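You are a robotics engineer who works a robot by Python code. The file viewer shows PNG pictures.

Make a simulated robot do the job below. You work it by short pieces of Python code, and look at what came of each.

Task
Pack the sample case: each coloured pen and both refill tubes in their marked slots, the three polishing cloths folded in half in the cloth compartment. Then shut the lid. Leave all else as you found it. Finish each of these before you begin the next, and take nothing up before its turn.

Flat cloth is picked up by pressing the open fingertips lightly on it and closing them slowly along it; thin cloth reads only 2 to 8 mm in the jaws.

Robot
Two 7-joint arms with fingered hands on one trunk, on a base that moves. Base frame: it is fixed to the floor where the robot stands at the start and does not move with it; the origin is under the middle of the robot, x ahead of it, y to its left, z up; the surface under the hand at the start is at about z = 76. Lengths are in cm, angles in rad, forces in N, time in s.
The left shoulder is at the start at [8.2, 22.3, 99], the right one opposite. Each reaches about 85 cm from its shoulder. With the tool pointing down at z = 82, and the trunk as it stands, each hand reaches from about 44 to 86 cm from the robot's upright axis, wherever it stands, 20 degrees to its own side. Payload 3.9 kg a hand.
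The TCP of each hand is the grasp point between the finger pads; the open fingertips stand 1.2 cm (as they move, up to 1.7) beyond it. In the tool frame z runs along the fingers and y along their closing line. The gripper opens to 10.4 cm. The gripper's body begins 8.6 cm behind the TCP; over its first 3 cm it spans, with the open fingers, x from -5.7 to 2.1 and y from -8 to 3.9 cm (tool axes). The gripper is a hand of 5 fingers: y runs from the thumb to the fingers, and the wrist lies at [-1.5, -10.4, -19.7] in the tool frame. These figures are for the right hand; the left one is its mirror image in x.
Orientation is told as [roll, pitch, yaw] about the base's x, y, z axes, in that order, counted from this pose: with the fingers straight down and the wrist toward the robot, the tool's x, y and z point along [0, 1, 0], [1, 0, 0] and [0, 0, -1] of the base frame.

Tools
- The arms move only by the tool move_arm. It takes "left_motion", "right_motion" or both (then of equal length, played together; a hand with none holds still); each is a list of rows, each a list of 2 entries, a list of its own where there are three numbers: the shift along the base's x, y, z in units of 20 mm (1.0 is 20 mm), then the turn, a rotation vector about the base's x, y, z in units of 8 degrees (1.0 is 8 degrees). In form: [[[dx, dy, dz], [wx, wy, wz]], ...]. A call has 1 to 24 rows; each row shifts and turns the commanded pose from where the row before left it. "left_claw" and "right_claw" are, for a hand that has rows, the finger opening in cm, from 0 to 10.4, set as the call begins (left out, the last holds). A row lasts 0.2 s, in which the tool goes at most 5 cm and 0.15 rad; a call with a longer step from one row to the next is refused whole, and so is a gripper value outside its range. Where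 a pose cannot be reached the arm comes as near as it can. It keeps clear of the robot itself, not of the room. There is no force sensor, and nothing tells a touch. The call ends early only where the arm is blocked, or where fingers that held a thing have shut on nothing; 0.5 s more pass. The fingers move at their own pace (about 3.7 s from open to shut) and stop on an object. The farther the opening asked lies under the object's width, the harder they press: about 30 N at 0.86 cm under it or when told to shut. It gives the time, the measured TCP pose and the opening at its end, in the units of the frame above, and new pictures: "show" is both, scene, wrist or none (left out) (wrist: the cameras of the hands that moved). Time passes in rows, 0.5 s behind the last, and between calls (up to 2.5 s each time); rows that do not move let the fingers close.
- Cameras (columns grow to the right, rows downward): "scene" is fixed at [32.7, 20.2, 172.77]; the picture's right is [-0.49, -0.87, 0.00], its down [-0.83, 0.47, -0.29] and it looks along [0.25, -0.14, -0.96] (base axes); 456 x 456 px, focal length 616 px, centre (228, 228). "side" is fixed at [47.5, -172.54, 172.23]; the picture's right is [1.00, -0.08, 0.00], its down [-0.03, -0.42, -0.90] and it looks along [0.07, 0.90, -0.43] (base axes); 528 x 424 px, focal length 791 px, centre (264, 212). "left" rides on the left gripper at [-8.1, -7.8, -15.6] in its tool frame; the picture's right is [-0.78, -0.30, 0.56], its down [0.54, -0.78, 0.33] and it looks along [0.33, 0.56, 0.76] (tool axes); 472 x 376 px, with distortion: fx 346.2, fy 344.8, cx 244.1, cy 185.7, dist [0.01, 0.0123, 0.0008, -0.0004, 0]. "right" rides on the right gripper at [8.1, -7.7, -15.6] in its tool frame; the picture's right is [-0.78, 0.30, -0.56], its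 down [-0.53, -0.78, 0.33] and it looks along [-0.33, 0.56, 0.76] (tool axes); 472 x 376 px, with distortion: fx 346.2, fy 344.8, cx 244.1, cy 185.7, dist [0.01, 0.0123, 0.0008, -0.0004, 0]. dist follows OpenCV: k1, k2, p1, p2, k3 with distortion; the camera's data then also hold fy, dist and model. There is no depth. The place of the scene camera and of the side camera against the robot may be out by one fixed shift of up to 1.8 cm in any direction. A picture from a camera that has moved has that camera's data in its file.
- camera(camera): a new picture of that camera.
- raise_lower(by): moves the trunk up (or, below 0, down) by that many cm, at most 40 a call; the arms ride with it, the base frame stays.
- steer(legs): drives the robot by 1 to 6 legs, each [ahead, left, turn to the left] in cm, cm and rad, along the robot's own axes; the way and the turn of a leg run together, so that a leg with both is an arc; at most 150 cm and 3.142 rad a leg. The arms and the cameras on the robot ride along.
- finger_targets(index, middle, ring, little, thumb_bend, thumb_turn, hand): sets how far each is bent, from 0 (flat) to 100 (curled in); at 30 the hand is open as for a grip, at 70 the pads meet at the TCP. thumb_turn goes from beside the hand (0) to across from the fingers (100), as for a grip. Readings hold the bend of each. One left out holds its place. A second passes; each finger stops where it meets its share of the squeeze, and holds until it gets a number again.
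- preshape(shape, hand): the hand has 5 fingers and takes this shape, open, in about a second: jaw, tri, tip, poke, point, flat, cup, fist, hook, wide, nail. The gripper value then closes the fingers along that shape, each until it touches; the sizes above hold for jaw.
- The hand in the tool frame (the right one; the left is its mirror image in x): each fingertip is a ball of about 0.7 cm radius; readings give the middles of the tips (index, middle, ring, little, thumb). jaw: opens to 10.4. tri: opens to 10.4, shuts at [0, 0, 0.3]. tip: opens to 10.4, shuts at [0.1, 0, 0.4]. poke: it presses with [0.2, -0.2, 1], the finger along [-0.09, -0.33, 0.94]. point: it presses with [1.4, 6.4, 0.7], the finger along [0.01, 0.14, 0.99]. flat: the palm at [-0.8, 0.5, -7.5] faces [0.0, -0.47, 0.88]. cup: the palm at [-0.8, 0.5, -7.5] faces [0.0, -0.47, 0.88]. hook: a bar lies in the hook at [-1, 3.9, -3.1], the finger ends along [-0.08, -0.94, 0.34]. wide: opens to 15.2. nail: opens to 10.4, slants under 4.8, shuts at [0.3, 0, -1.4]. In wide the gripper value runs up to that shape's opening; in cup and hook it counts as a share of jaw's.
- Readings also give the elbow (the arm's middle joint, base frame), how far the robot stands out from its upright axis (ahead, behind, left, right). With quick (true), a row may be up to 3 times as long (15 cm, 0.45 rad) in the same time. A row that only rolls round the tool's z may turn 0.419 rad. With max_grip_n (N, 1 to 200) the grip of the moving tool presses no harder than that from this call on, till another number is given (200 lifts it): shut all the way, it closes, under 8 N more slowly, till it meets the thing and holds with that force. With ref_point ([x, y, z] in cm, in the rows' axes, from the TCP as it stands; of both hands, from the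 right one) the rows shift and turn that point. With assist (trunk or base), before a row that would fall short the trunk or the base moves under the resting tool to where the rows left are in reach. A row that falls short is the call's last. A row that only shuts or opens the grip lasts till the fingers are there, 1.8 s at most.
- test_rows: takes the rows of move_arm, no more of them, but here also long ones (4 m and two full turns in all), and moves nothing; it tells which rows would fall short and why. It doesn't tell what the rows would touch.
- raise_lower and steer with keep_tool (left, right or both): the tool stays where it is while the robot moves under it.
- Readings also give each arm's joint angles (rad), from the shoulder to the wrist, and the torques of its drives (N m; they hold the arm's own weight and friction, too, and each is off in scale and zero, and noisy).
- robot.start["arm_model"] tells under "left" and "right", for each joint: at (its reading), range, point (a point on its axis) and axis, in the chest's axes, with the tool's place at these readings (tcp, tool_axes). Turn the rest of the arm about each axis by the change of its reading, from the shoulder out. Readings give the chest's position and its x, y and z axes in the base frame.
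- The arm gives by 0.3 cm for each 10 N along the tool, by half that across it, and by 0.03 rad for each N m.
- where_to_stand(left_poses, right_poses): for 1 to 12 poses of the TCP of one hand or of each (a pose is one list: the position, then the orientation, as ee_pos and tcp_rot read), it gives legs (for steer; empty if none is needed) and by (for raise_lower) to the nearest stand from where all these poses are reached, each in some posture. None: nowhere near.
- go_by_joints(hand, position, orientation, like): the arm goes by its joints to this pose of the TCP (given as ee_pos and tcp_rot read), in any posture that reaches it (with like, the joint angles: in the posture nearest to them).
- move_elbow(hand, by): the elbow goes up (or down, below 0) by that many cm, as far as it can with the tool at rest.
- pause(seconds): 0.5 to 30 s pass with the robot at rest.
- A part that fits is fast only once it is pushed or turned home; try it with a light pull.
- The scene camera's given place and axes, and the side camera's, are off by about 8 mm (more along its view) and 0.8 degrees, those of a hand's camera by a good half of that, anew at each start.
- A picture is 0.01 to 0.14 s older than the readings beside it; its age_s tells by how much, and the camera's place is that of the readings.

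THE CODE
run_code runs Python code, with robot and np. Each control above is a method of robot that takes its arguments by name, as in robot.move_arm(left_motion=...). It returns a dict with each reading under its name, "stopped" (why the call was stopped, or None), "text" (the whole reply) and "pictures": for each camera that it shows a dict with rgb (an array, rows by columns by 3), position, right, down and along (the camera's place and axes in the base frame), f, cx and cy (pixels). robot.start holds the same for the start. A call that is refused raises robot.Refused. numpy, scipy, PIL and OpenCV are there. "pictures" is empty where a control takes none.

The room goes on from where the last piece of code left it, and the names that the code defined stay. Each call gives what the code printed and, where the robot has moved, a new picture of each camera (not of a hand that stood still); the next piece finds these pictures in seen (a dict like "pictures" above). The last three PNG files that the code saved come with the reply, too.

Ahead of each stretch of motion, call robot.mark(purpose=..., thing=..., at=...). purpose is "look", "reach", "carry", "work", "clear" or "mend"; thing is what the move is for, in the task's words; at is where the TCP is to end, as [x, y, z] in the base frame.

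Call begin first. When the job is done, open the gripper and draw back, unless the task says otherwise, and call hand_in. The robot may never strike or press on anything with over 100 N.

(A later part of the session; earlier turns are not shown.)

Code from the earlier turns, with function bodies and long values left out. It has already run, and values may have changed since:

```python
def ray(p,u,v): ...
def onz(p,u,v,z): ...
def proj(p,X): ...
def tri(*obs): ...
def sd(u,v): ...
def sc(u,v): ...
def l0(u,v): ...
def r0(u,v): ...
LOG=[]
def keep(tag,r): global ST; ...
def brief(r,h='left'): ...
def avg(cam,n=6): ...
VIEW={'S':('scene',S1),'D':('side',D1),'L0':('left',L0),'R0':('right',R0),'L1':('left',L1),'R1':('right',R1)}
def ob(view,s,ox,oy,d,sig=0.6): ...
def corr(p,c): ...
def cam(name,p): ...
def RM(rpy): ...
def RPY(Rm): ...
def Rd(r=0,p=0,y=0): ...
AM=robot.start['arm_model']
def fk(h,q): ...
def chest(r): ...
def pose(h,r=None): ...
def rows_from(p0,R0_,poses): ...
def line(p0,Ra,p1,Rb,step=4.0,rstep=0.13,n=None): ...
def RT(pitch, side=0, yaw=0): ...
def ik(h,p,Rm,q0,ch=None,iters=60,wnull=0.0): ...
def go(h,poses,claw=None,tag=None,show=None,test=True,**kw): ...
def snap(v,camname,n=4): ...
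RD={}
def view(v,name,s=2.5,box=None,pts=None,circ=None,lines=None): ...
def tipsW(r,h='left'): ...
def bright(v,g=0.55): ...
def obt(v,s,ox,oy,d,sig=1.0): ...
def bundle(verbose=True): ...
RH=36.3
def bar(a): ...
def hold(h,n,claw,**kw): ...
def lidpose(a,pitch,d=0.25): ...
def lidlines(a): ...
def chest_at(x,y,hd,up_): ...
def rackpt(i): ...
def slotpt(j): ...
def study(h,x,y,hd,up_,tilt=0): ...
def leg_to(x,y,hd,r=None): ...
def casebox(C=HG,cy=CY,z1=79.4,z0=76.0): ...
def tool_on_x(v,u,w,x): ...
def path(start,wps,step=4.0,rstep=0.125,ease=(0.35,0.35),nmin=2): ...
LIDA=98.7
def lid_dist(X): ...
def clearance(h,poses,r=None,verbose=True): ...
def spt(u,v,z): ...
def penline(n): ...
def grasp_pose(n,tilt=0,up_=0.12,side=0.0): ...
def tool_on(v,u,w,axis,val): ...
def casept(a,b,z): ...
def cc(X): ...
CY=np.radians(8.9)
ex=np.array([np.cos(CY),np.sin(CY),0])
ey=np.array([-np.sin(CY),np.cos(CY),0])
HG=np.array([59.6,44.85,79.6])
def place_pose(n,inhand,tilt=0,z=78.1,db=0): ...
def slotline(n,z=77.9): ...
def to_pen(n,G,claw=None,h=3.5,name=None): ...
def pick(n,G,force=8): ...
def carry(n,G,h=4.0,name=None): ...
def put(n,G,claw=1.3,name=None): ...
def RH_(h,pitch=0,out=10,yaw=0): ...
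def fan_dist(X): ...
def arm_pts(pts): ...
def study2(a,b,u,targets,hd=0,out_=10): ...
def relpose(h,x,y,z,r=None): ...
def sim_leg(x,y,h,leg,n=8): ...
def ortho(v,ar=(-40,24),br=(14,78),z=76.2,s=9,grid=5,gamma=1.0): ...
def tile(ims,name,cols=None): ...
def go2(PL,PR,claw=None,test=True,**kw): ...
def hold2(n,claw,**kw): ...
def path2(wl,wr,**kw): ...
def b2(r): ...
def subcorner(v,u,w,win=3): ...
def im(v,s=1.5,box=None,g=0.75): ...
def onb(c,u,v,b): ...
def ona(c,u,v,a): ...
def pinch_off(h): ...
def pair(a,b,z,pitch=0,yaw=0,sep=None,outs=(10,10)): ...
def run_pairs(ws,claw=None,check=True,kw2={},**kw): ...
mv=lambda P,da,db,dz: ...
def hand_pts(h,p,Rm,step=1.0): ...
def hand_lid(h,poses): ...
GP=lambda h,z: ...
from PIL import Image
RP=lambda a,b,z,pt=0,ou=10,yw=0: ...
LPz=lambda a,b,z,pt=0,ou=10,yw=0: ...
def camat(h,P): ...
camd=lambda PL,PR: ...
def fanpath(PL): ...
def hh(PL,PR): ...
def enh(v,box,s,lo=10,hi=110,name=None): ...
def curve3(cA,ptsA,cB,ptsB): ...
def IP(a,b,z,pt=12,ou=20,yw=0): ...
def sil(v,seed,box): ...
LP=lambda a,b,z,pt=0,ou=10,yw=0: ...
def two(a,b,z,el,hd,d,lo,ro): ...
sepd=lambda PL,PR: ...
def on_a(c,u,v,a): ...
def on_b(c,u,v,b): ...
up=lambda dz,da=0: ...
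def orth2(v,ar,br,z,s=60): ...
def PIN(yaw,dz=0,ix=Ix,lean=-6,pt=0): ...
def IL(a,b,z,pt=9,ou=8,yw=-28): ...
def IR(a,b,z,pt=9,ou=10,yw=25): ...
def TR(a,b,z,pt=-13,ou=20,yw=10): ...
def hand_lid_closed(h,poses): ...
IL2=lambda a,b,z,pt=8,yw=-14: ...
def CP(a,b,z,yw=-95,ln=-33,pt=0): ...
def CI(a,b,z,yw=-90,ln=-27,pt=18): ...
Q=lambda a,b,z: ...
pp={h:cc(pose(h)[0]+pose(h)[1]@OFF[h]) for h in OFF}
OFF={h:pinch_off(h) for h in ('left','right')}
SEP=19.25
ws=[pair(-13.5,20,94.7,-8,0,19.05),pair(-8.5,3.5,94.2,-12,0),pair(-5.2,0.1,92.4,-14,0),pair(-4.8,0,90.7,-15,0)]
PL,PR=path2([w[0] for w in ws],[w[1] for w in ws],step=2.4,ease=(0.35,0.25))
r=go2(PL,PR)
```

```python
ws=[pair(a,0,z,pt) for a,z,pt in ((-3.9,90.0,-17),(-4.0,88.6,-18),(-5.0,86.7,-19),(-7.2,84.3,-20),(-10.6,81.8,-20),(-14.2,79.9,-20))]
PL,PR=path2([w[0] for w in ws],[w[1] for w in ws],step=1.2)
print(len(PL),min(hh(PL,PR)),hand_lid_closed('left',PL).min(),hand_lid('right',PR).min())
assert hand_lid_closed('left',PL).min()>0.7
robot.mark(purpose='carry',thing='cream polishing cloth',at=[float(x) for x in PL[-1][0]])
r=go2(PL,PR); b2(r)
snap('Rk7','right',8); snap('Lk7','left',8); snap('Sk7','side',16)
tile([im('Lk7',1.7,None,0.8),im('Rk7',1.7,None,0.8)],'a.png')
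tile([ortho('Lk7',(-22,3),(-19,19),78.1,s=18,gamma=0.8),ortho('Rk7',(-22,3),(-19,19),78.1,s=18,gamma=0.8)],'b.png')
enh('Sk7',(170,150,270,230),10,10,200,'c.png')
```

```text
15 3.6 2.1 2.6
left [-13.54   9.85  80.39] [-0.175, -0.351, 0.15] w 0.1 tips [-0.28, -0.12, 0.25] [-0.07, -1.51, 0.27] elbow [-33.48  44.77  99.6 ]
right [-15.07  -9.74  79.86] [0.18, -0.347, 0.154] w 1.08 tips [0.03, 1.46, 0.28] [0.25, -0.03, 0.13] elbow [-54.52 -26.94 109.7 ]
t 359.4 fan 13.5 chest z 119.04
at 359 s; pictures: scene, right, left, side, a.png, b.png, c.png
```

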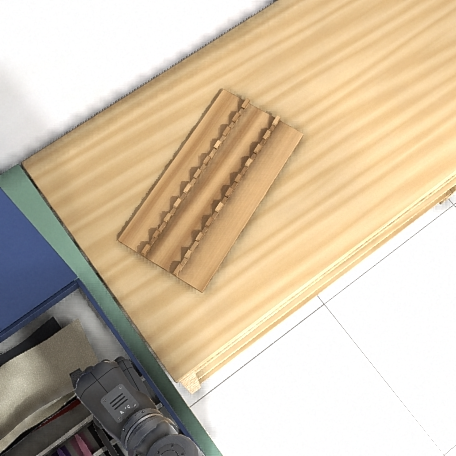

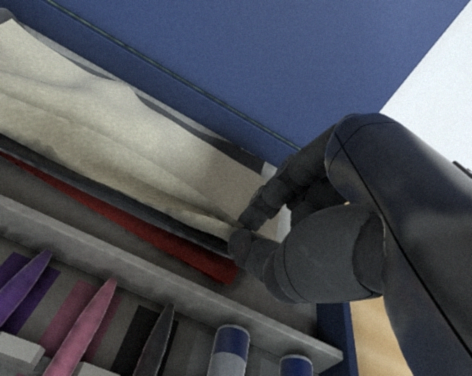

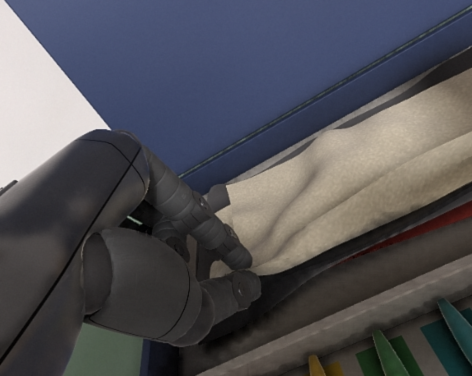

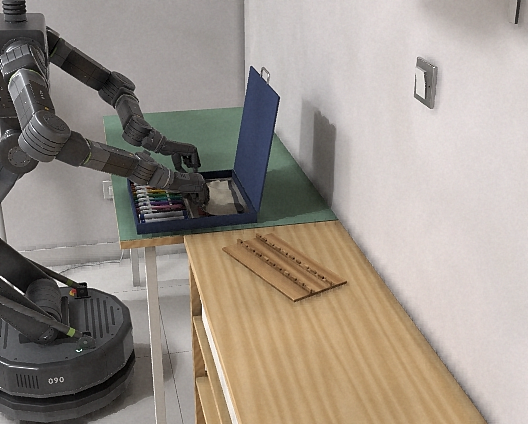

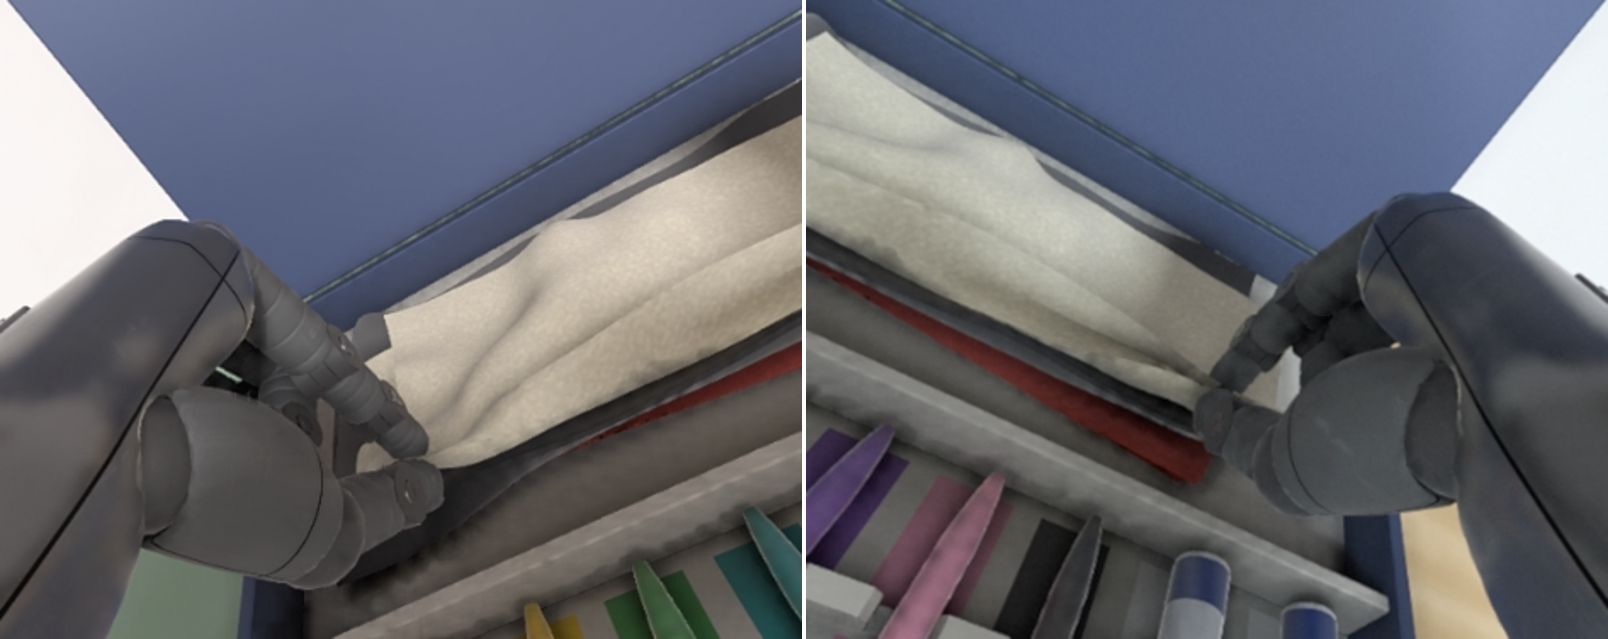

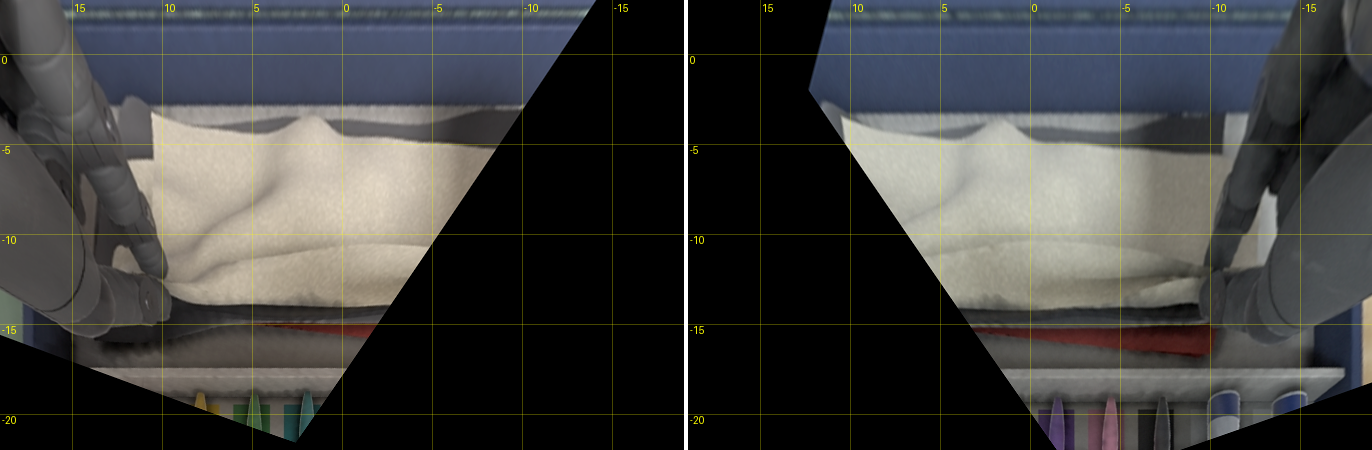

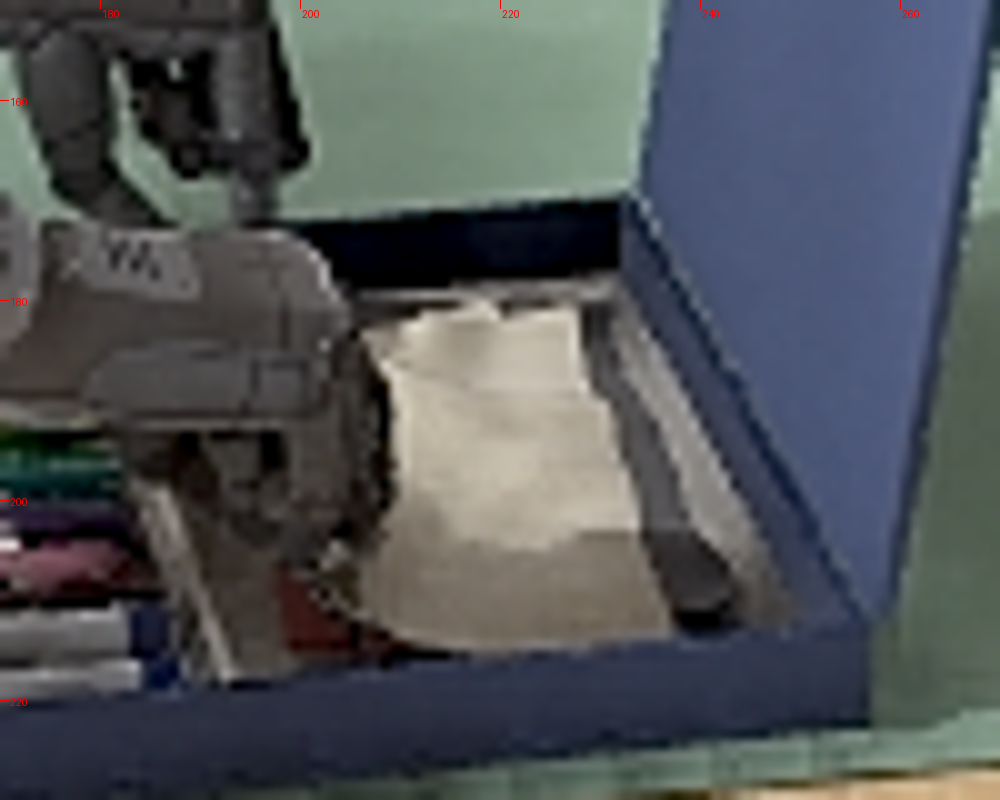

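```python
TP=lambda h,a,z,pt:(casept(a,9.85 if h=='left' else -9.75,z),RH_(h,pt,10,0))
K=((-14.1,80.55,-15),(-14.3,80.7,-9),(-15.2,80.7,-3),(-17,80.8,1),(-18.6,81.6,1),(-20,84.5,-2),(-21,89,-6))
PL,PR=path2([TP('left',*k) for k in K],[TP('right',*k) for k in K],step=1.1,rstep=0.05,ease=(0.3,0.5))
tp=np.array([[0,1.95,0.35],[0,-2.05,0.3]])
print(len(PL)); print(np.round([[cc(x)[[0,2]] for x in p+tp@Rm.T] for p,Rm in PR],1).reshape(-1,4).tolist())
robot.mark(purpose='clear',thing='cream polishing cloth',at=[float(x) for x in PL[-1][0]])
r=go2(PL,PR,claw=2.6); b2(r)
snap('Rk8','right',8); snap('Lk8','left',8); snap('Sk8','side',16); snap('Dk8','scene',8)
tile([im('Lk8',1.7,None,0.8),im('Rk8',1.7,None,0.8)],'a.png')
tile([ortho('Lk8',(-22,3),(-19,19),78.3,s=18,gamma=0.8),ortho('Rk8',(-22,3),(-19,19),78.3,s=18,gamma=0.8)],'b.png')
enh('Sk8',(170,160,270,230),12,10,220,'c.png')
```

```text
18
[[-12.7, 80.4, -16.5, 79.2], [-12.2, 80.7, -16.1, 79.6], [-12.1, 80.7, -16.0, 79.8], [-12.2, 80.7, -16.2, 80.0], [-12.4, 80.6, -16.4, 80.1], [-12.8, 80.5, -16.8, 80.2], [-13.4, 80.4, -17.4, 80.3], [-14.4, 80.4, -18.4, 80.5], [-15.5, 80.5, -19.5, 80.6], [-16.4, 81.0, -20.4, 81.1], [-17.1, 81.8, -21.1, 81.9], [-17.6, 82.8, -21.6, 82.8], [-17.9, 83.9, -21.9, 83.8], [-18.2, 84.9, -22.2, 84.8], [-18.5, 86.0, -22.5, 85.8], [-18.8, 87.1, -22.8, 86.8], [-18.9, 88.1, -22.9, 87.8], [-19.0, 88.9, -23.0, 88.5]]
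left [-20.99   9.84  88.99] [-0.173, -0.105, 0.161] w 2.76 tips [-0.04, 2.03, 0.43] [0.01, -2.1, 0.33] elbow [-30.72  44.94 103.9 ]
right [-20.92  -9.76  88.93] [0.169, -0.106, 0.152] w 2.73 tips [0.01, 2.04, 0.41] [-0.07, -2.04, 0.35] elbow [-57.63 -28.68 118.2 ]
t 364.0 fan 13.5 chest z 118.96
at 364 s; pictures: scene, right, left, side, a.png, b.png, c.png
```

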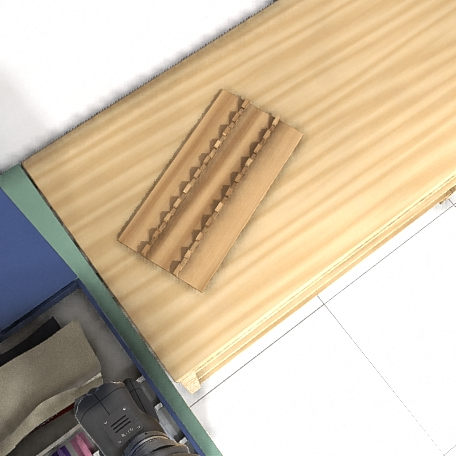

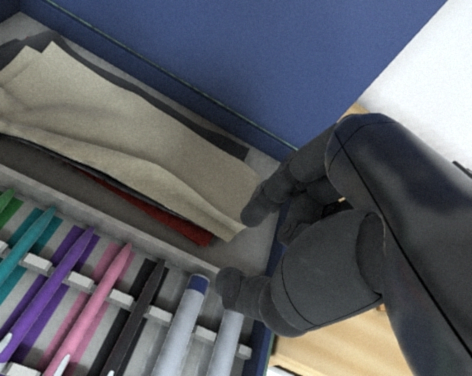

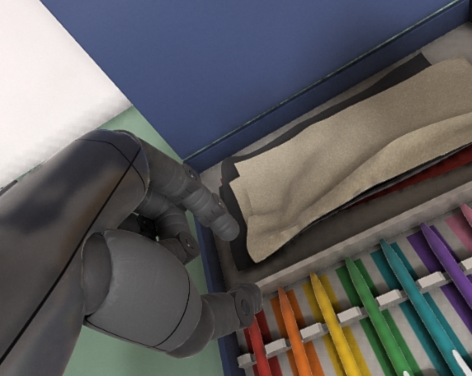

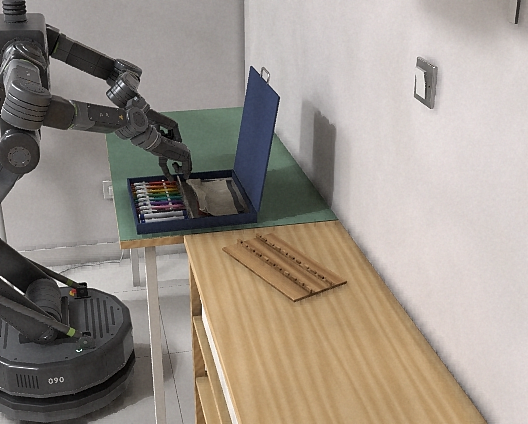

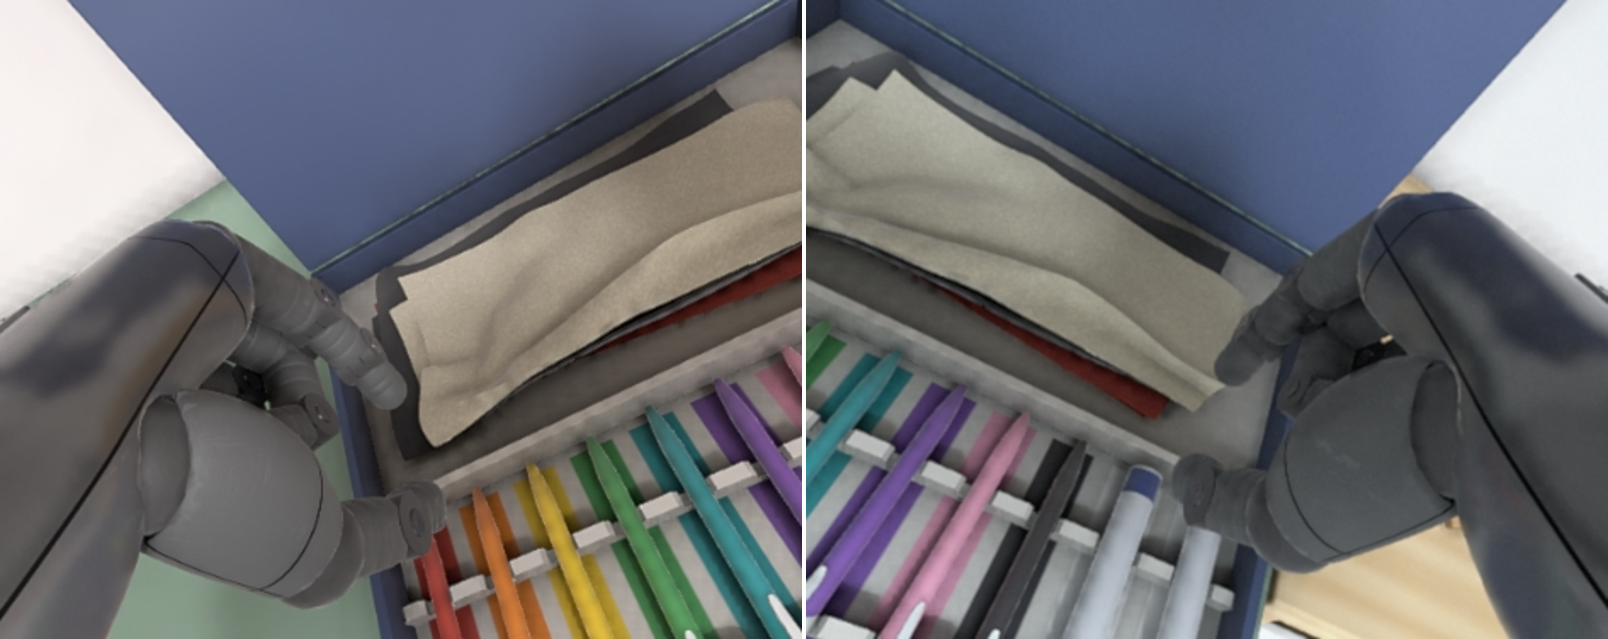

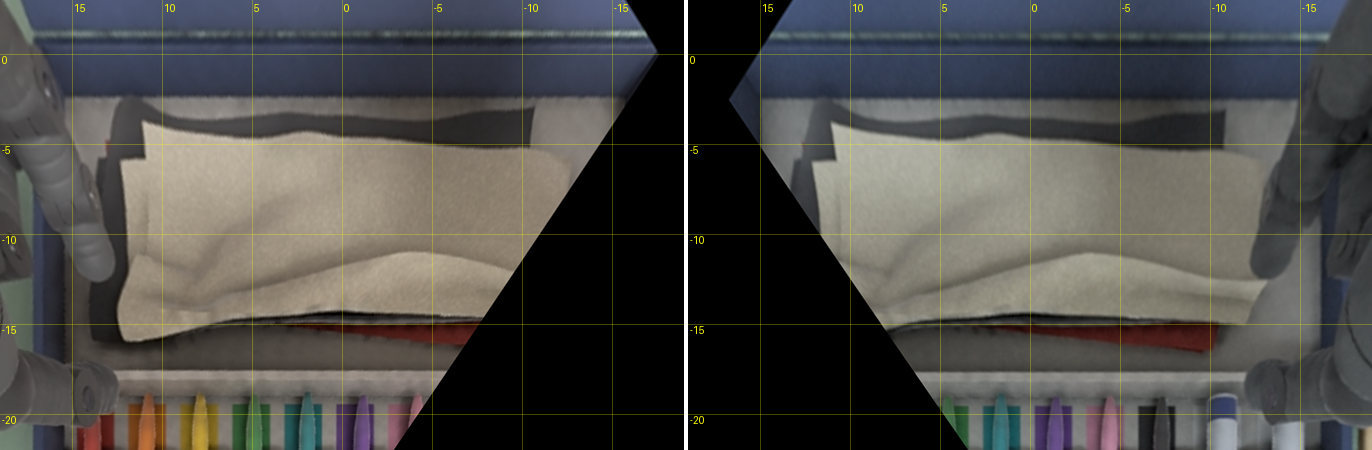

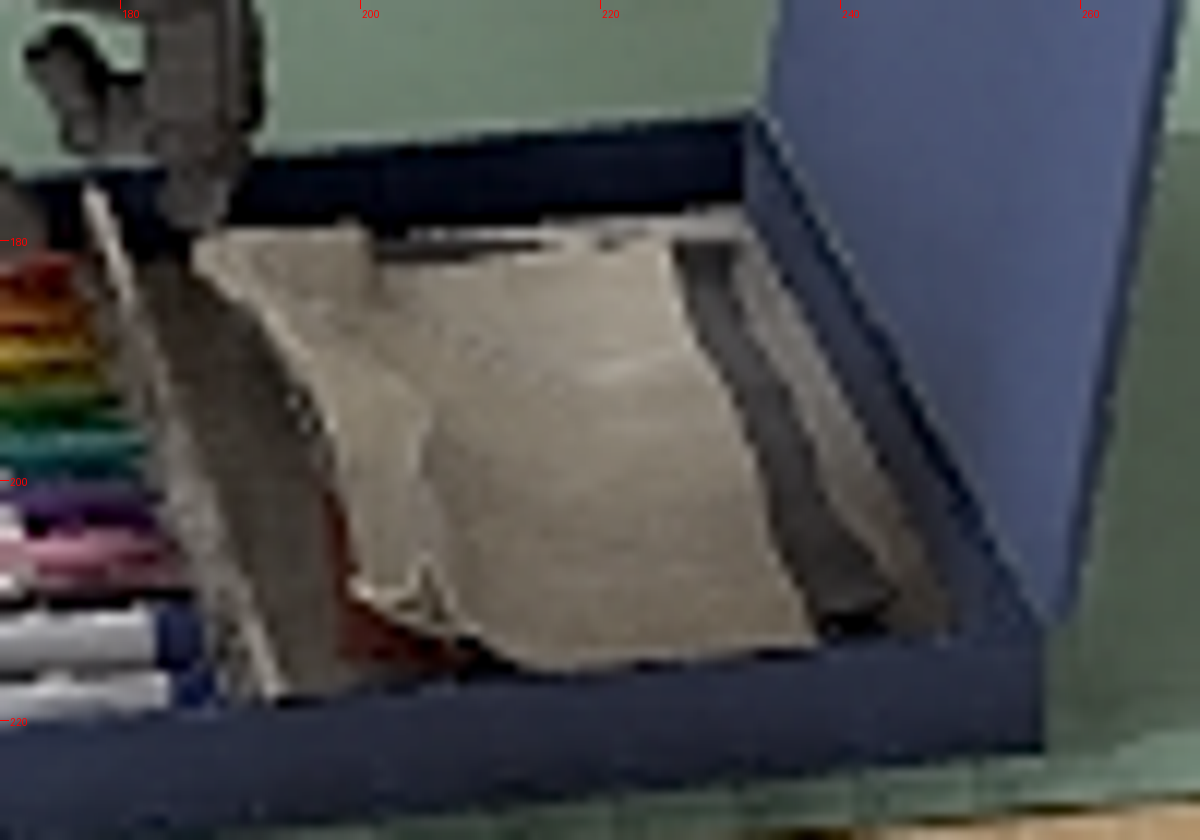

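```python
last=None
for tag,k,p,rr in LOG:
    if rr['clock']<45 and rr is not last:
        last=rr; X=np.array(rr['left_ee_pos']); d=X-HG; ang=np.degrees(np.arctan2(d[2],-(d@ex)))
        print(tag,rr['clock'],cc(X),'ang %.1f rad %.2f'%(ang,np.hypot(d[2],d@ex)),np.degrees(rr['left_tcp_rot']).round(0),rr['left_shape'],rr['left_grip_width'],rr['left_fingertips'][0],rr['left_fingertips'][1],rr['left_fingertips'][4],cc(np.array(rr['robot x, y, heading'][:2]+[0]))[:2],rr['chest position'][2])
print(ST['trunk travel left (down, up)'])
La,Ra,Sa=cam(*VIEW['Lk8']),cam(*VIEW['Rk8']),cam(*VIEW['Sk8'])
for nm,obs in dict(crest=[(La,410,133),(Ra,152,162),(Sa,205.5,196)],rend=[(Ra,232,242),(Sa,199.5,208.5)],lend=[(La,255,262),(Sa,186.5,181)]).items():
    X,e=tri(*obs); print(nm,cc(X),e)
snap('Sk8','side',32)
view('Sk8','a.png',10,(235,55,295,115),pts=[bar(LIDA),bar(LIDA)+4*ey,bar(LIDA)-4*ey],lines=lidlines(LIDA))
```

```text
start 0.0 [ -5.78 -24.58  90.64] ang 62.4 rad 12.46 [0. 0. 0.] jaw 10.36 [-0.64, 5.81, 0.33] [1.12, 5.86, 0.35] [0.02, -5.88, 0.2] [-65.76 -35.48] 99.94
steer1 2.4 [-25.58   8.63  90.7 ] ang 23.5 rad 27.89 [0. 0. 9.] jaw 10.36 [-0.64, 5.81, 0.33] [1.12, 5.86, 0.35] [0.02, -5.88, 0.2] [-83.47 -11.37] 99.95
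steer2 28.6 [-10.54  -0.18 114.83] ang 73.4 rad 36.77 [  0. -29.   8.] tri 0.0 [-0.77, 0.49, 0.41] [0.91, 0.26, 0.32] [0.01, -0.54, 0.2] [-55.63 -44.43] 118.9
[-30.4, 8.7]
crest [-12.57  -3.52  80.17] [0.67, 0.77, 0.31]
rend [-15.69 -11.79  79.81] [0.01, 0.01]
lend [-15.93  12.06  78.6 ] [0.0, 0.0]
at 364 s; pictures: a.png
```

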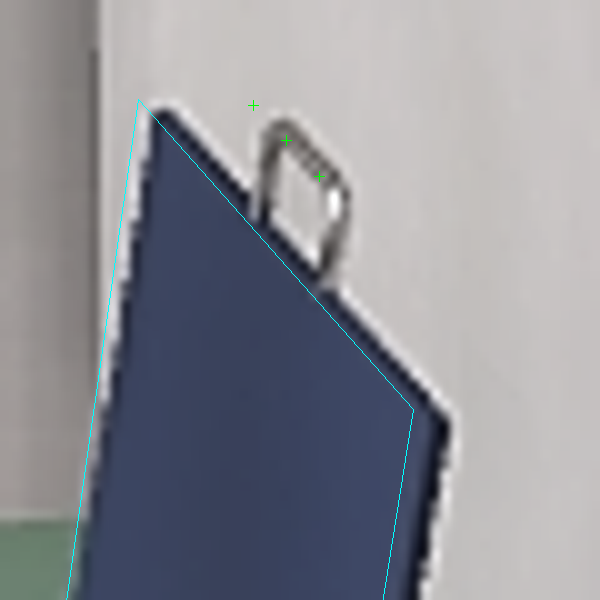

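```python
ks=['Sc5','Sg2','Si1','Sj1','Sk8']
tile([im(k,7,(240,58,285,108),1) for k in ks]+[im(k,7,(225,190,270,240),0.7) for k in ks],'a.png',5)
for k in VIEW:
    rr=RD.get(k)
    if rr and rr['clock']<40: 
        X=np.array(rr['left_ee_pos']); d=X-HG; ang=np.degrees(np.arctan2(d[2],-(d@ex)))
        print(k,VIEW[k][0],rr['clock'],cc(X),'ang %.1f rad %.2f'%(ang,np.hypot(d[2],d@ex)),np.degrees(rr['left_tcp_rot']).round(0),rr['left_shape'],rr['left_grip_width'],rr['left_fingertips'][0],rr['left_fingertips'][4],cc(np.array(rr['robot x, y, heading'][:2]+[0]))[:2],rr['chest position'][2])
```

```text
L0 left 0.0 [ -5.78 -24.58  90.64] ang 62.4 rad 12.46 [0. 0. 0.] jaw 10.36 [-0.64, 5.81, 0.33] [0.02, -5.88, 0.2] [-65.76 -35.48] 99.94
R0 right 0.0 [ -5.78 -24.58  90.64] ang 62.4 rad 12.46 [0. 0. 0.] jaw 10.36 [-0.64, 5.81, 0.33] [0.02, -5.88, 0.2] [-65.76 -35.48] 99.94
L1 left 2.4 [-25.58   8.63  90.7 ] ang 23.5 rad 27.89 [0. 0. 9.] jaw 10.36 [-0.64, 5.81, 0.33] [0.02, -5.88, 0.2] [-83.47 -11.37] 99.95
R1 right 2.4 [-25.58   8.63  90.7 ] ang 23.5 rad 27.89 [0. 0. 9.] jaw 10.36 [-0.64, 5.81, 0.33] [0.02, -5.88, 0.2] [-83.47 -11.37] 99.95
R2 right 5.5 [-25.58   8.59  90.48] ang 23.0 rad 27.80 [0. 0. 9.] jaw 10.36 [-0.64, 5.81, 0.33] [0.02, -5.88, 0.2] [-83.48 -11.37] 118.61
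D2 side 5.5 [-25.58   8.59  90.48] ang 23.0 rad 27.80 [0. 0. 9.] jaw 10.36 [-0.64, 5.81, 0.33] [0.02, -5.88, 0.2] [-83.48 -11.37] 118.61
L2 left 9.1 [-39.37   0.74  87.61] ang 11.5 rad 40.18 [ -0. -25.   8.] tri 4.06 [-0.85, 2.74, 0.42] [0.0, -2.59, 0.35] [-83.48 -11.37] 118.95
L3 left 10.6 [-38.86  -0.07  81.48] ang 2.8 rad 38.90 [  0. -48.   8.] tri 2.24 [-0.82, 1.8, 0.42] [0.01, -1.66, 0.2] [-83.48 -11.37] 118.84
L4 left 13.5 [-36.62  -0.08  79.51] ang -0.1 rad 36.62 [  0. -48.   8.] tri 0.0 [-0.99, 0.56, 0.41] [-0.04, -0.76, 0.26] [-83.47 -11.37] 118.84
S4 scene 13.5 [-36.62  -0.08  79.51] ang -0.1 rad 36.62 [  0. -48.   8.] tri 0.0 [-0.99, 0.56, 0.41] [-0.04, -0.76, 0.26] [-83.47 -11.37] 118.84
D4 side 13.5 [-36.62  -0.08  79.51] ang -0.1 rad 36.62 [  0. -48.   8.] tri 0.0 [-0.99, 0.56, 0.41] [-0.04, -0.76, 0.26] [-83.47 -11.37] 118.84
L5 left 17.1 [-22.66  -0.28 107.54] ang 51.0 rad 35.97 [  0. -37.   8.] tri 0.0 [-0.85, 0.5, 0.41] [0.01, -0.54, 0.2] [-83.48 -11.37] 118.9
D5 side 17.1 [-22.66  -0.28 107.54] ang 51.0 rad 35.97 [  0. -37.   8.] tri 0.0 [-0.85, 0.5, 0.41] [0.01, -0.54, 0.2] [-83.48 -11.37] 118.9
R5 right 17.1 [-22.66  -0.28 107.54] ang 51.0 rad 35.97 [  0. -37.   8.] tri 0.0 [-0.85, 0.5, 0.41] [0.01, -0.54, 0.2] [-83.48 -11.37] 118.9
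D6 side 28.6 [-10.54  -0.18 114.83] ang 73.4 rad 36.77 [  0. -29.   8.] tri 0.0 [-0.77, 0.49, 0.41] [0.01, -0.54, 0.2] [-55.63 -44.43] 118.9
S6 scene 28.6 [-10.54  -0.18 114.83] ang 73.4 rad 36.77 [  0. -29.   8.] tri 0.0 [-0.77, 0.49, 0.41] [0.01, -0.54, 0.2] [-55.63 -44.43] 118.9
L6 left 28.6 [-10.54  -0.18 114.83] ang 73.4 rad 36.77 [  0. -29.   8.] tri 0.0 [-0.77, 0.49, 0.41] [0.01, -0.54, 0.2] [-55.63 -44.43] 118.9
S7 scene 30.9 [  5.53  -0.3  114.48] ang 99.0 rad 35.32 [  0. -21.   8.] tri 0.0 [-0.91, 0.3, 0.31] [0.07, -0.52, 0.2] [-55.64 -44.42] 118.9
D7 side 30.9 [  5.53  -0.3  114.48] ang 99.0 rad 35.32 [  0. -21.   8.] tri 0.0 [-0.91, 0.3, 0.31] [0.07, -0.52, 0.2] [-55.64 -44.42] 118.9
L7 left 30.9 [  5.53  -0.3  114.48] ang 99.0 rad 35.32 [  0. -21.   8.] tri 0.0 [-0.91, 0.3, 0.31] [0.07, -0.52, 0.2] [-55.64 -44.42] 118.9
D8 side 33.0 [  6.17  -0.65 114.4 ] ang 100.1 rad 35.34 [  0. -22.   8.] tri 2.45 [-0.81, 1.9, 0.38] [0.0, -2.02, 0.3] [-55.64 -44.42] 118.9
L8 left 33.0 [  6.17  -0.65 114.4 ] ang 100.1 rad 35.34 [  0. -22.   8.] tri 2.45 [-0.81, 1.9, 0.38] [0.0, -2.02, 0.3] [-55.64 -44.42] 118.9
L9 left 38.6 [ -1.22 -39.21  82.27] ang 65.4 rad 2.94 [  0.  -0. -59.] tri 1.5 [-0.78, 1.51, 0.38] [0.02, -1.68, 0.29] [-55.64 -44.42] 118.83
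S9 scene 38.6 [ -1.22 -39.21  82.27] ang 65.4 rad 2.94 [  0.  -0. -59.] tri 1.5 [-0.78, 1.51, 0.38] [0.02, -1.68, 0.29] [-55.64 -44.42] 118.83
at 364 s; pictures: a.png
```

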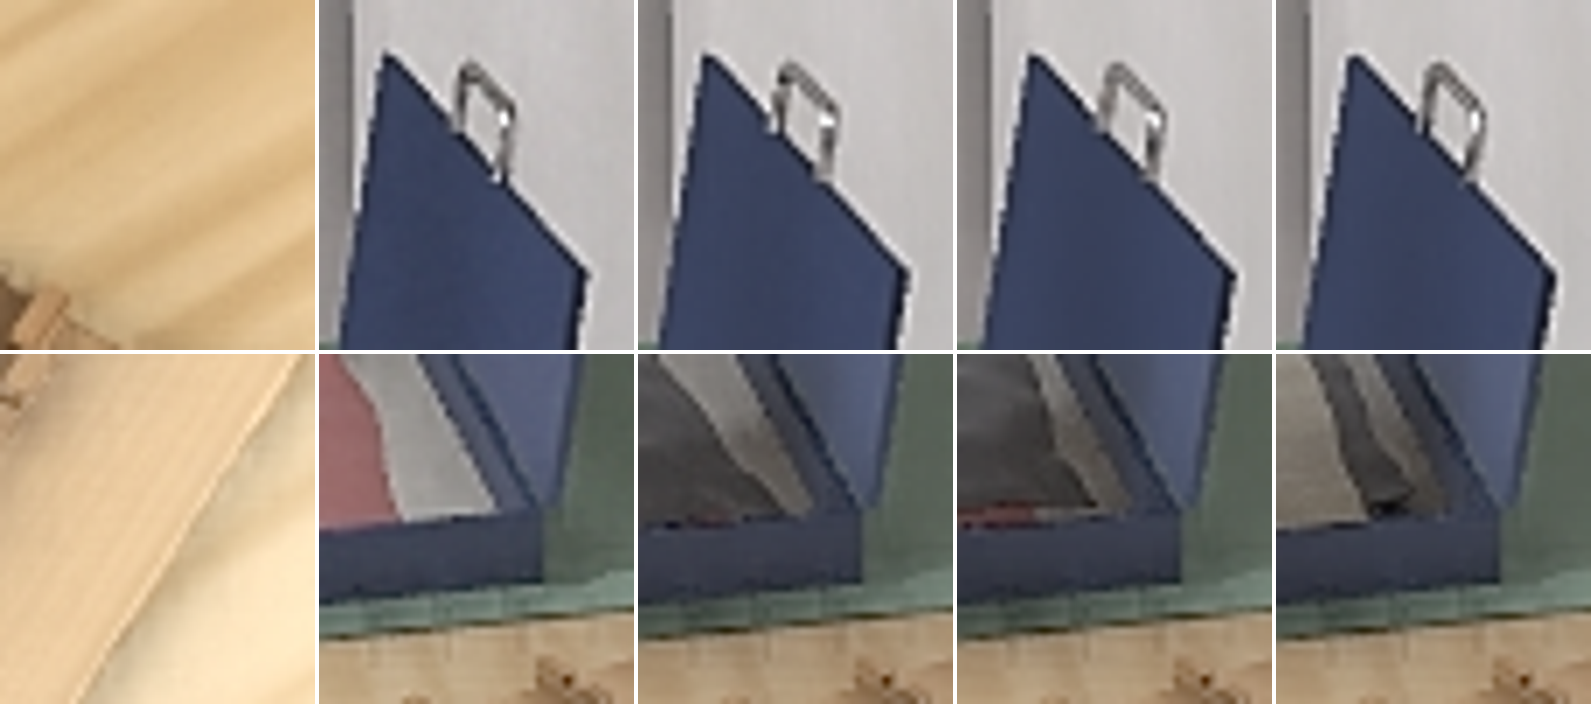

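```python
LIDA=99.7
def LD(ang,pt,d=1.0,side=0,h='right'):
    Rm=RH_(h,pt,side,0); return (bar(ang)+d*Rm[:,2],Rm)
print(cc(bar(LIDA)),cc(bar(0)))
for p0,p1 in ((-30,-30),(-35,-22),(-35,-40)):
    pre=[RP(-22,-6,100,-15,5,0),RP(-10,-1,116,p0,0,0),(LD(LIDA,p0)[0]-6*LD(LIDA,p0)[1][:,2],LD(LIDA,p0)[1]),LD(LIDA,p0)]
    A=path(pose('right'),pre,step=4.5)
    arc=[LD(an,p0+(p1-p0)*(1-an/LIDA)) for an in np.linspace(LIDA,0,16)[1:]]
    q=np.array(ST['right_joint angles']); rg=np.array(AM['right']['range']); o=[]
    for i,(p,Rm) in enumerate(A+arc):
        q,ep,er,pts=ik('right',p,Rm,q,chest(ST)); m=np.minimum(q-rg[:,0],rg[:,1]-q)
        if i>=len(A)-1 and (i-len(A)+1)%3==0: o.append((round(ep,2),round(m.min(),2),int(m.argmin()+1),cc(pts[3]).round(0).tolist()))
    print(p0,p1,o)
    rows=rows_from(*pose('right'),A[1::2]+[A[-1]]+arc)
    print(robot.test_rows(right_motion=rows[:24])['text'][:300])
```

```text
[  6.21  -0.   115.36] [-36.3   0.   79.7]
-30 -30 [(np.float64(0.0), np.float64(0.99), 4, [-35.0, -18.0, 116.0]), (np.float64(0.0), np.float64(0.46), 4, [-42.0, -24.0, 116.0]), (np.float64(0.21), np.float64(0.03), 4, [-51.0, -28.0, 117.0]), (np.float64(5.37), np.float64(0.03), 3, [-63.0, -28.0, 112.0]), (np.float64(3.5), np.float64(0.03), 3, [-55.0, -29.0, 116.0]), (np.float64(0.0), np.float64(0.06), 3, [-47.0, -25.0, 109.0])]
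right hand would fall short: row 15, 16, 17, 18, 19, 20, 21, 22, 23 (row 15: joint 4 at its end (1 is at the shoulder); short by 3.9 cm and 0.0 rad; another posture of the arm reaches the last pose; with assist the robot looks for a place from which the rows are in reach)
right fingertips at the las
-35 -22 [(np.float64(0.0), np.float64(0.94), 4, [-36.0, -19.0, 115.0]), (np.float64(0.0), np.float64(0.44), 4, [-43.0, -24.0, 116.0]), (np.float64(0.18), np.float64(0.03), 4, [-51.0, -28.0, 117.0]), (np.float64(5.08), np.float64(0.03), 3, [-61.0, -29.0, 114.0]), (np.float64(4.32), np.float64(0.03), 3, [-59.0, -29.0, 117.0]), (np.float64(0.0), np.float64(0.05), 3, [-48.0, -26.0, 111.0])]
right hand would fall short: row 15, 16, 17, 18, 19, 20, 21, 22, 23 (row 15: joint 4 at its end (1 is at the shoulder); short by 3.9 cm and 0.017 rad; another posture of the arm reaches the last pose; with assist the robot looks for a place from which the rows are in reach)
right fingertips at the l
-35 -40 [(np.float64(0.0), np.float64(0.94), 4, [-36.0, -19.0, 115.0]), (np.float64(0.0), np.float64(0.41), 4, [-43.0, -24.0, 115.0]), (np.float64(1.2), np.float64(0.03), 4, [-52.0, -28.0, 120.0]), (np.float64(5.48), np.float64(0.03), 3, [-67.0, -28.0, 113.0]), (np.float64(2.04), np.float64(0.03), 3, [-52.0, -28.0, 113.0]), (np.float64(0.0), np.float64(0.08), 3, [-47.0, -23.0, 106.0])]
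right hand would fall short: row 14, 15, 16, 17, 18, 19, 20, 21, 22, 23 (row 14: joint 4 at its end (1 is at the shoulder); short by 1.2 cm and 0.0 rad; another posture of the arm reaches the last pose; with assist the robot looks for a place from which the rows are in reach)
right fingertips at the
at 364 s; pictures: scene, side
```

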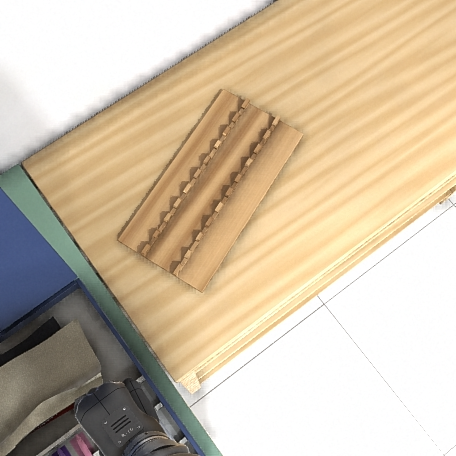

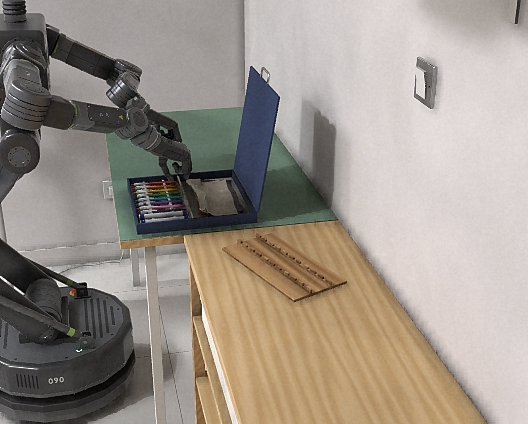

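```python
def LDy(h,ang,pt,yw=0,side=0,d=1.0):
    Rm=RH_(h,pt,side,yw); return (bar(ang)-0.3*ey+d*Rm[:,2],Rm)
def arcstudy(h,ch,p0,p1,yw,side=0,start=None):
    q=np.array(ST[h+'_joint angles']); rg=np.array(AM[h]['range']); o=[]
    T=LDy(h,LIDA,p0,yw,side); st=start or pose(h)
    A=path(st,[(casept(-22,(12 if h=='left' else -6),105),RH_(h,-20,5,yw/2)),(T[0]-6*T[1][:,2],T[1]),T],step=4.5)
    arc=[LDy(h,an,p0+(p1-p0)*(1-an/LIDA),yw,side) for an in np.linspace(LIDA,0,16)[1:]]
    for i,(p,Rm) in enumerate(A+arc):
        q,ep,er,pts=ik(h,p,Rm,q,ch); m=np.minimum(q-rg[:,0],rg[:,1]-q)
        if i>=len(A)-1 and (i-len(A)+1)%3==0: o.append('%.1f/m%.2f(j%d)'%(ep+20*er,m.min(),m.argmin()+1)+str(cc(pts[3]).round(0).astype(int).tolist()))
    return ' '.join(o)
for p0,p1,yw in ((-35,-35,0),(-45,-35,-10),(-45,-30,-20),(-35,-30,-25)): print('left here',p0,p1,yw,arcstudy('left',chest(ST),p0,p1,yw))
for a_,b_ in ((-72,20),(-75,14),(-78,12),(-80,15)):
    B=casept(a_,b_,0); ch=chest_at(B[0],B[1],CY,18); dlt=casept(a_,b_,0)-casept(-61.3,26.5,0)
    print('right',a_,b_,arcstudy('right',ch,-35,-35,0,0,(pose('right')[0]+dlt,pose('right')[1])))
```

```text
left here -35 -35 0 14.7/m0.03(j2)[-30, 35, 123] 10.5/m0.03(j2)[-31, 35, 126] 12.0/m0.03(j2)[-30, 35, 124] 7.0/m0.03(j2)[-31, 35, 110] 16.0/m0.03(j2)[-47, 35, 92] 9.1/m0.03(j2)[-52, 35, 90]
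left here -45 -35 -10 9.9/m0.03(j2)[-30, 35, 122] 0.0/m0.03(j2)[-30, 35, 121] 2.9/m0.03(j2)[-30, 35, 115] 8.9/m0.03(j2)[-37, 35, 100] 5.4/m0.03(j2)[-48, 35, 92] 0.0/m0.03(j2)[-55, 35, 89]
left here -45 -30 -20 4.6/m0.03(j2)[-30, 35, 122] 0.0/m0.13(j2)[-29, 38, 125] 0.0/m0.10(j2)[-30, 37, 124] 0.1/m0.03(j2)[-33, 35, 106] 0.0/m0.04(j2)[-40, 35, 96] 0.0/m0.08(j2)[-44, 36, 93]
left here -35 -30 -25 4.7/m0.03(j2)[-30, 35, 123] 0.0/m0.16(j2)[-30, 39, 127] 0.0/m0.15(j2)[-30, 38, 127] 0.0/m0.03(j2)[-30, 35, 121] 0.0/m0.03(j2)[-35, 35, 103] 0.0/m0.03(j2)[-39, 35, 98]
right -72 20 0.0/m0.85(j2)[-40, -15, 117] 0.0/m0.82(j4)[-45, -23, 115] 0.0/m0.32(j4)[-51, -28, 114] 0.7/m0.03(j4)[-55, -31, 115] 0.6/m0.03(j3)[-48, -27, 118] 0.0/m0.04(j3)[-47, -23, 109]
right -75 14 0.0/m0.62(j2)[-41, -13, 119] 0.0/m0.90(j6)[-44, -24, 116] 0.0/m0.46(j4)[-48, -29, 114] 0.0/m0.13(j4)[-52, -32, 109] 0.0/m0.11(j4)[-56, -32, 104] 0.0/m0.41(j4)[-58, -30, 99]
right -78 12 0.8/m0.16(j4)[-43, -7, 122] 0.0/m0.63(j3)[-47, -23, 128] 0.0/m0.59(j4)[-50, -28, 127] 0.0/m0.25(j4)[-50, -30, 123] 0.0/m0.21(j4)[-49, -28, 116] 0.0/m0.22(j3)[-49, -25, 107]
right -80 15 3.7/m0.26(j4)[-45, -7, 122] 0.0/m0.06(j3)[-51, -15, 135] 0.0/m0.10(j3)[-54, -21, 136] 0.0/m0.06(j3)[-53, -23, 133] 0.0/m0.03(j3)[-50, -23, 123] 0.0/m0.03(j3)[-49, -21, 111]
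at 364 s; pictures: none, as the robot has not moved
```

```python
print(ST['text'])
print(HG,RH,CY,ex,ey,OFF)
snap('Z0s','scene',4);snap('Z0d','side',4);snap('Z0r','right',3);snap('Z0l','left',3)
def big(v,s=2): 
    I=Image.fromarray(np.clip(VIEW[v][1]['rgb'],0,255).astype(np.uint8)); return I.resize((int(I.width*s),int(I.height*s)),Image.BICUBIC)
tile([big('Z0s'),big('Z0d',1.9)],'z0a.png')
tile([big('Z0l'),big('Z0r')],'z0b.png')
```

```text
clock: 364.0
left_ee_pos: [37.34, 51.32, 88.99]
left_tcp_rot: [-0.173, -0.105, 0.161]
left_grip_width: 2.76
left_shape: tip
left_bend: [59.0, 93.0, 95.0, 96.0, 59.0, 100.0]
left_fingertips: [[-0.04, 2.03, 0.43], [0.82, -0.37, -4.75], [2.52, -0.77, -5.52], [3.63, -0.85, -6.16], [0.01, -2.1, 0.33]]
left_joint angles: [1.119, -0.058, -1.522, 1.712, 0.332, -1.634, 1.696]
left_joint torques: [13.32, -4.1, 5.59, 2.38, -0.84, 0.12, 0.1]
left_elbow: [22.3, 84.5, 103.9]
right_ee_pos: [40.44, 31.97, 88.93]
right_tcp_rot: [0.169, -0.106, 0.152]
right_grip_width: 2.73
right_shape: tip
right_bend: [59.0, 93.0, 95.0, 96.0, 60.0, 100.0]
right_fingertips: [[0.01, 2.04, 0.41], [-0.87, -0.48, -4.73], [-2.56, -0.73, -5.57], [-3.63, -0.68, -6.23], [-0.07, -2.04, 0.35]]
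right_joint angles: [0.998, 1.578, -1.398, 2.135, 0.773, -0.557, 1.038]
right_joint torques: [7.44, 6.93, 7.72, 0.78, -0.47, 0.76, 0.02]
right_elbow: [7.1, 7.6, 118.2]
left joints allow a turn about the tool's z of: [1.396, -1.222]
right joints allow a turn about the tool's z of: [2.269, -0.175]
trunk travel left (down, up): [-30.4, 8.7]
robot x, y, heading: [-5.11, 61.52, 0.163]
stands out: [45.0, 36.0, 28.0, 62.0]
chest position: [-7.19, 60.78, 118.96]
chest axes: [[0.9867, 0.1598, -0.0294], [-0.1598, 0.9872, 0.0025], [0.0294, 0.0022, 0.9996]]
[59.6  44.85 79.6 ] 36.3 0.15533430342749532 [0.99 0.15 0.  ] [-0.15  0.99  0.  ] {'left': array([-0.18, -0.81,  0.26]), 'right': array([0.14, 0.71, 0.21])}
at 364 s; pictures: z0b.png
```

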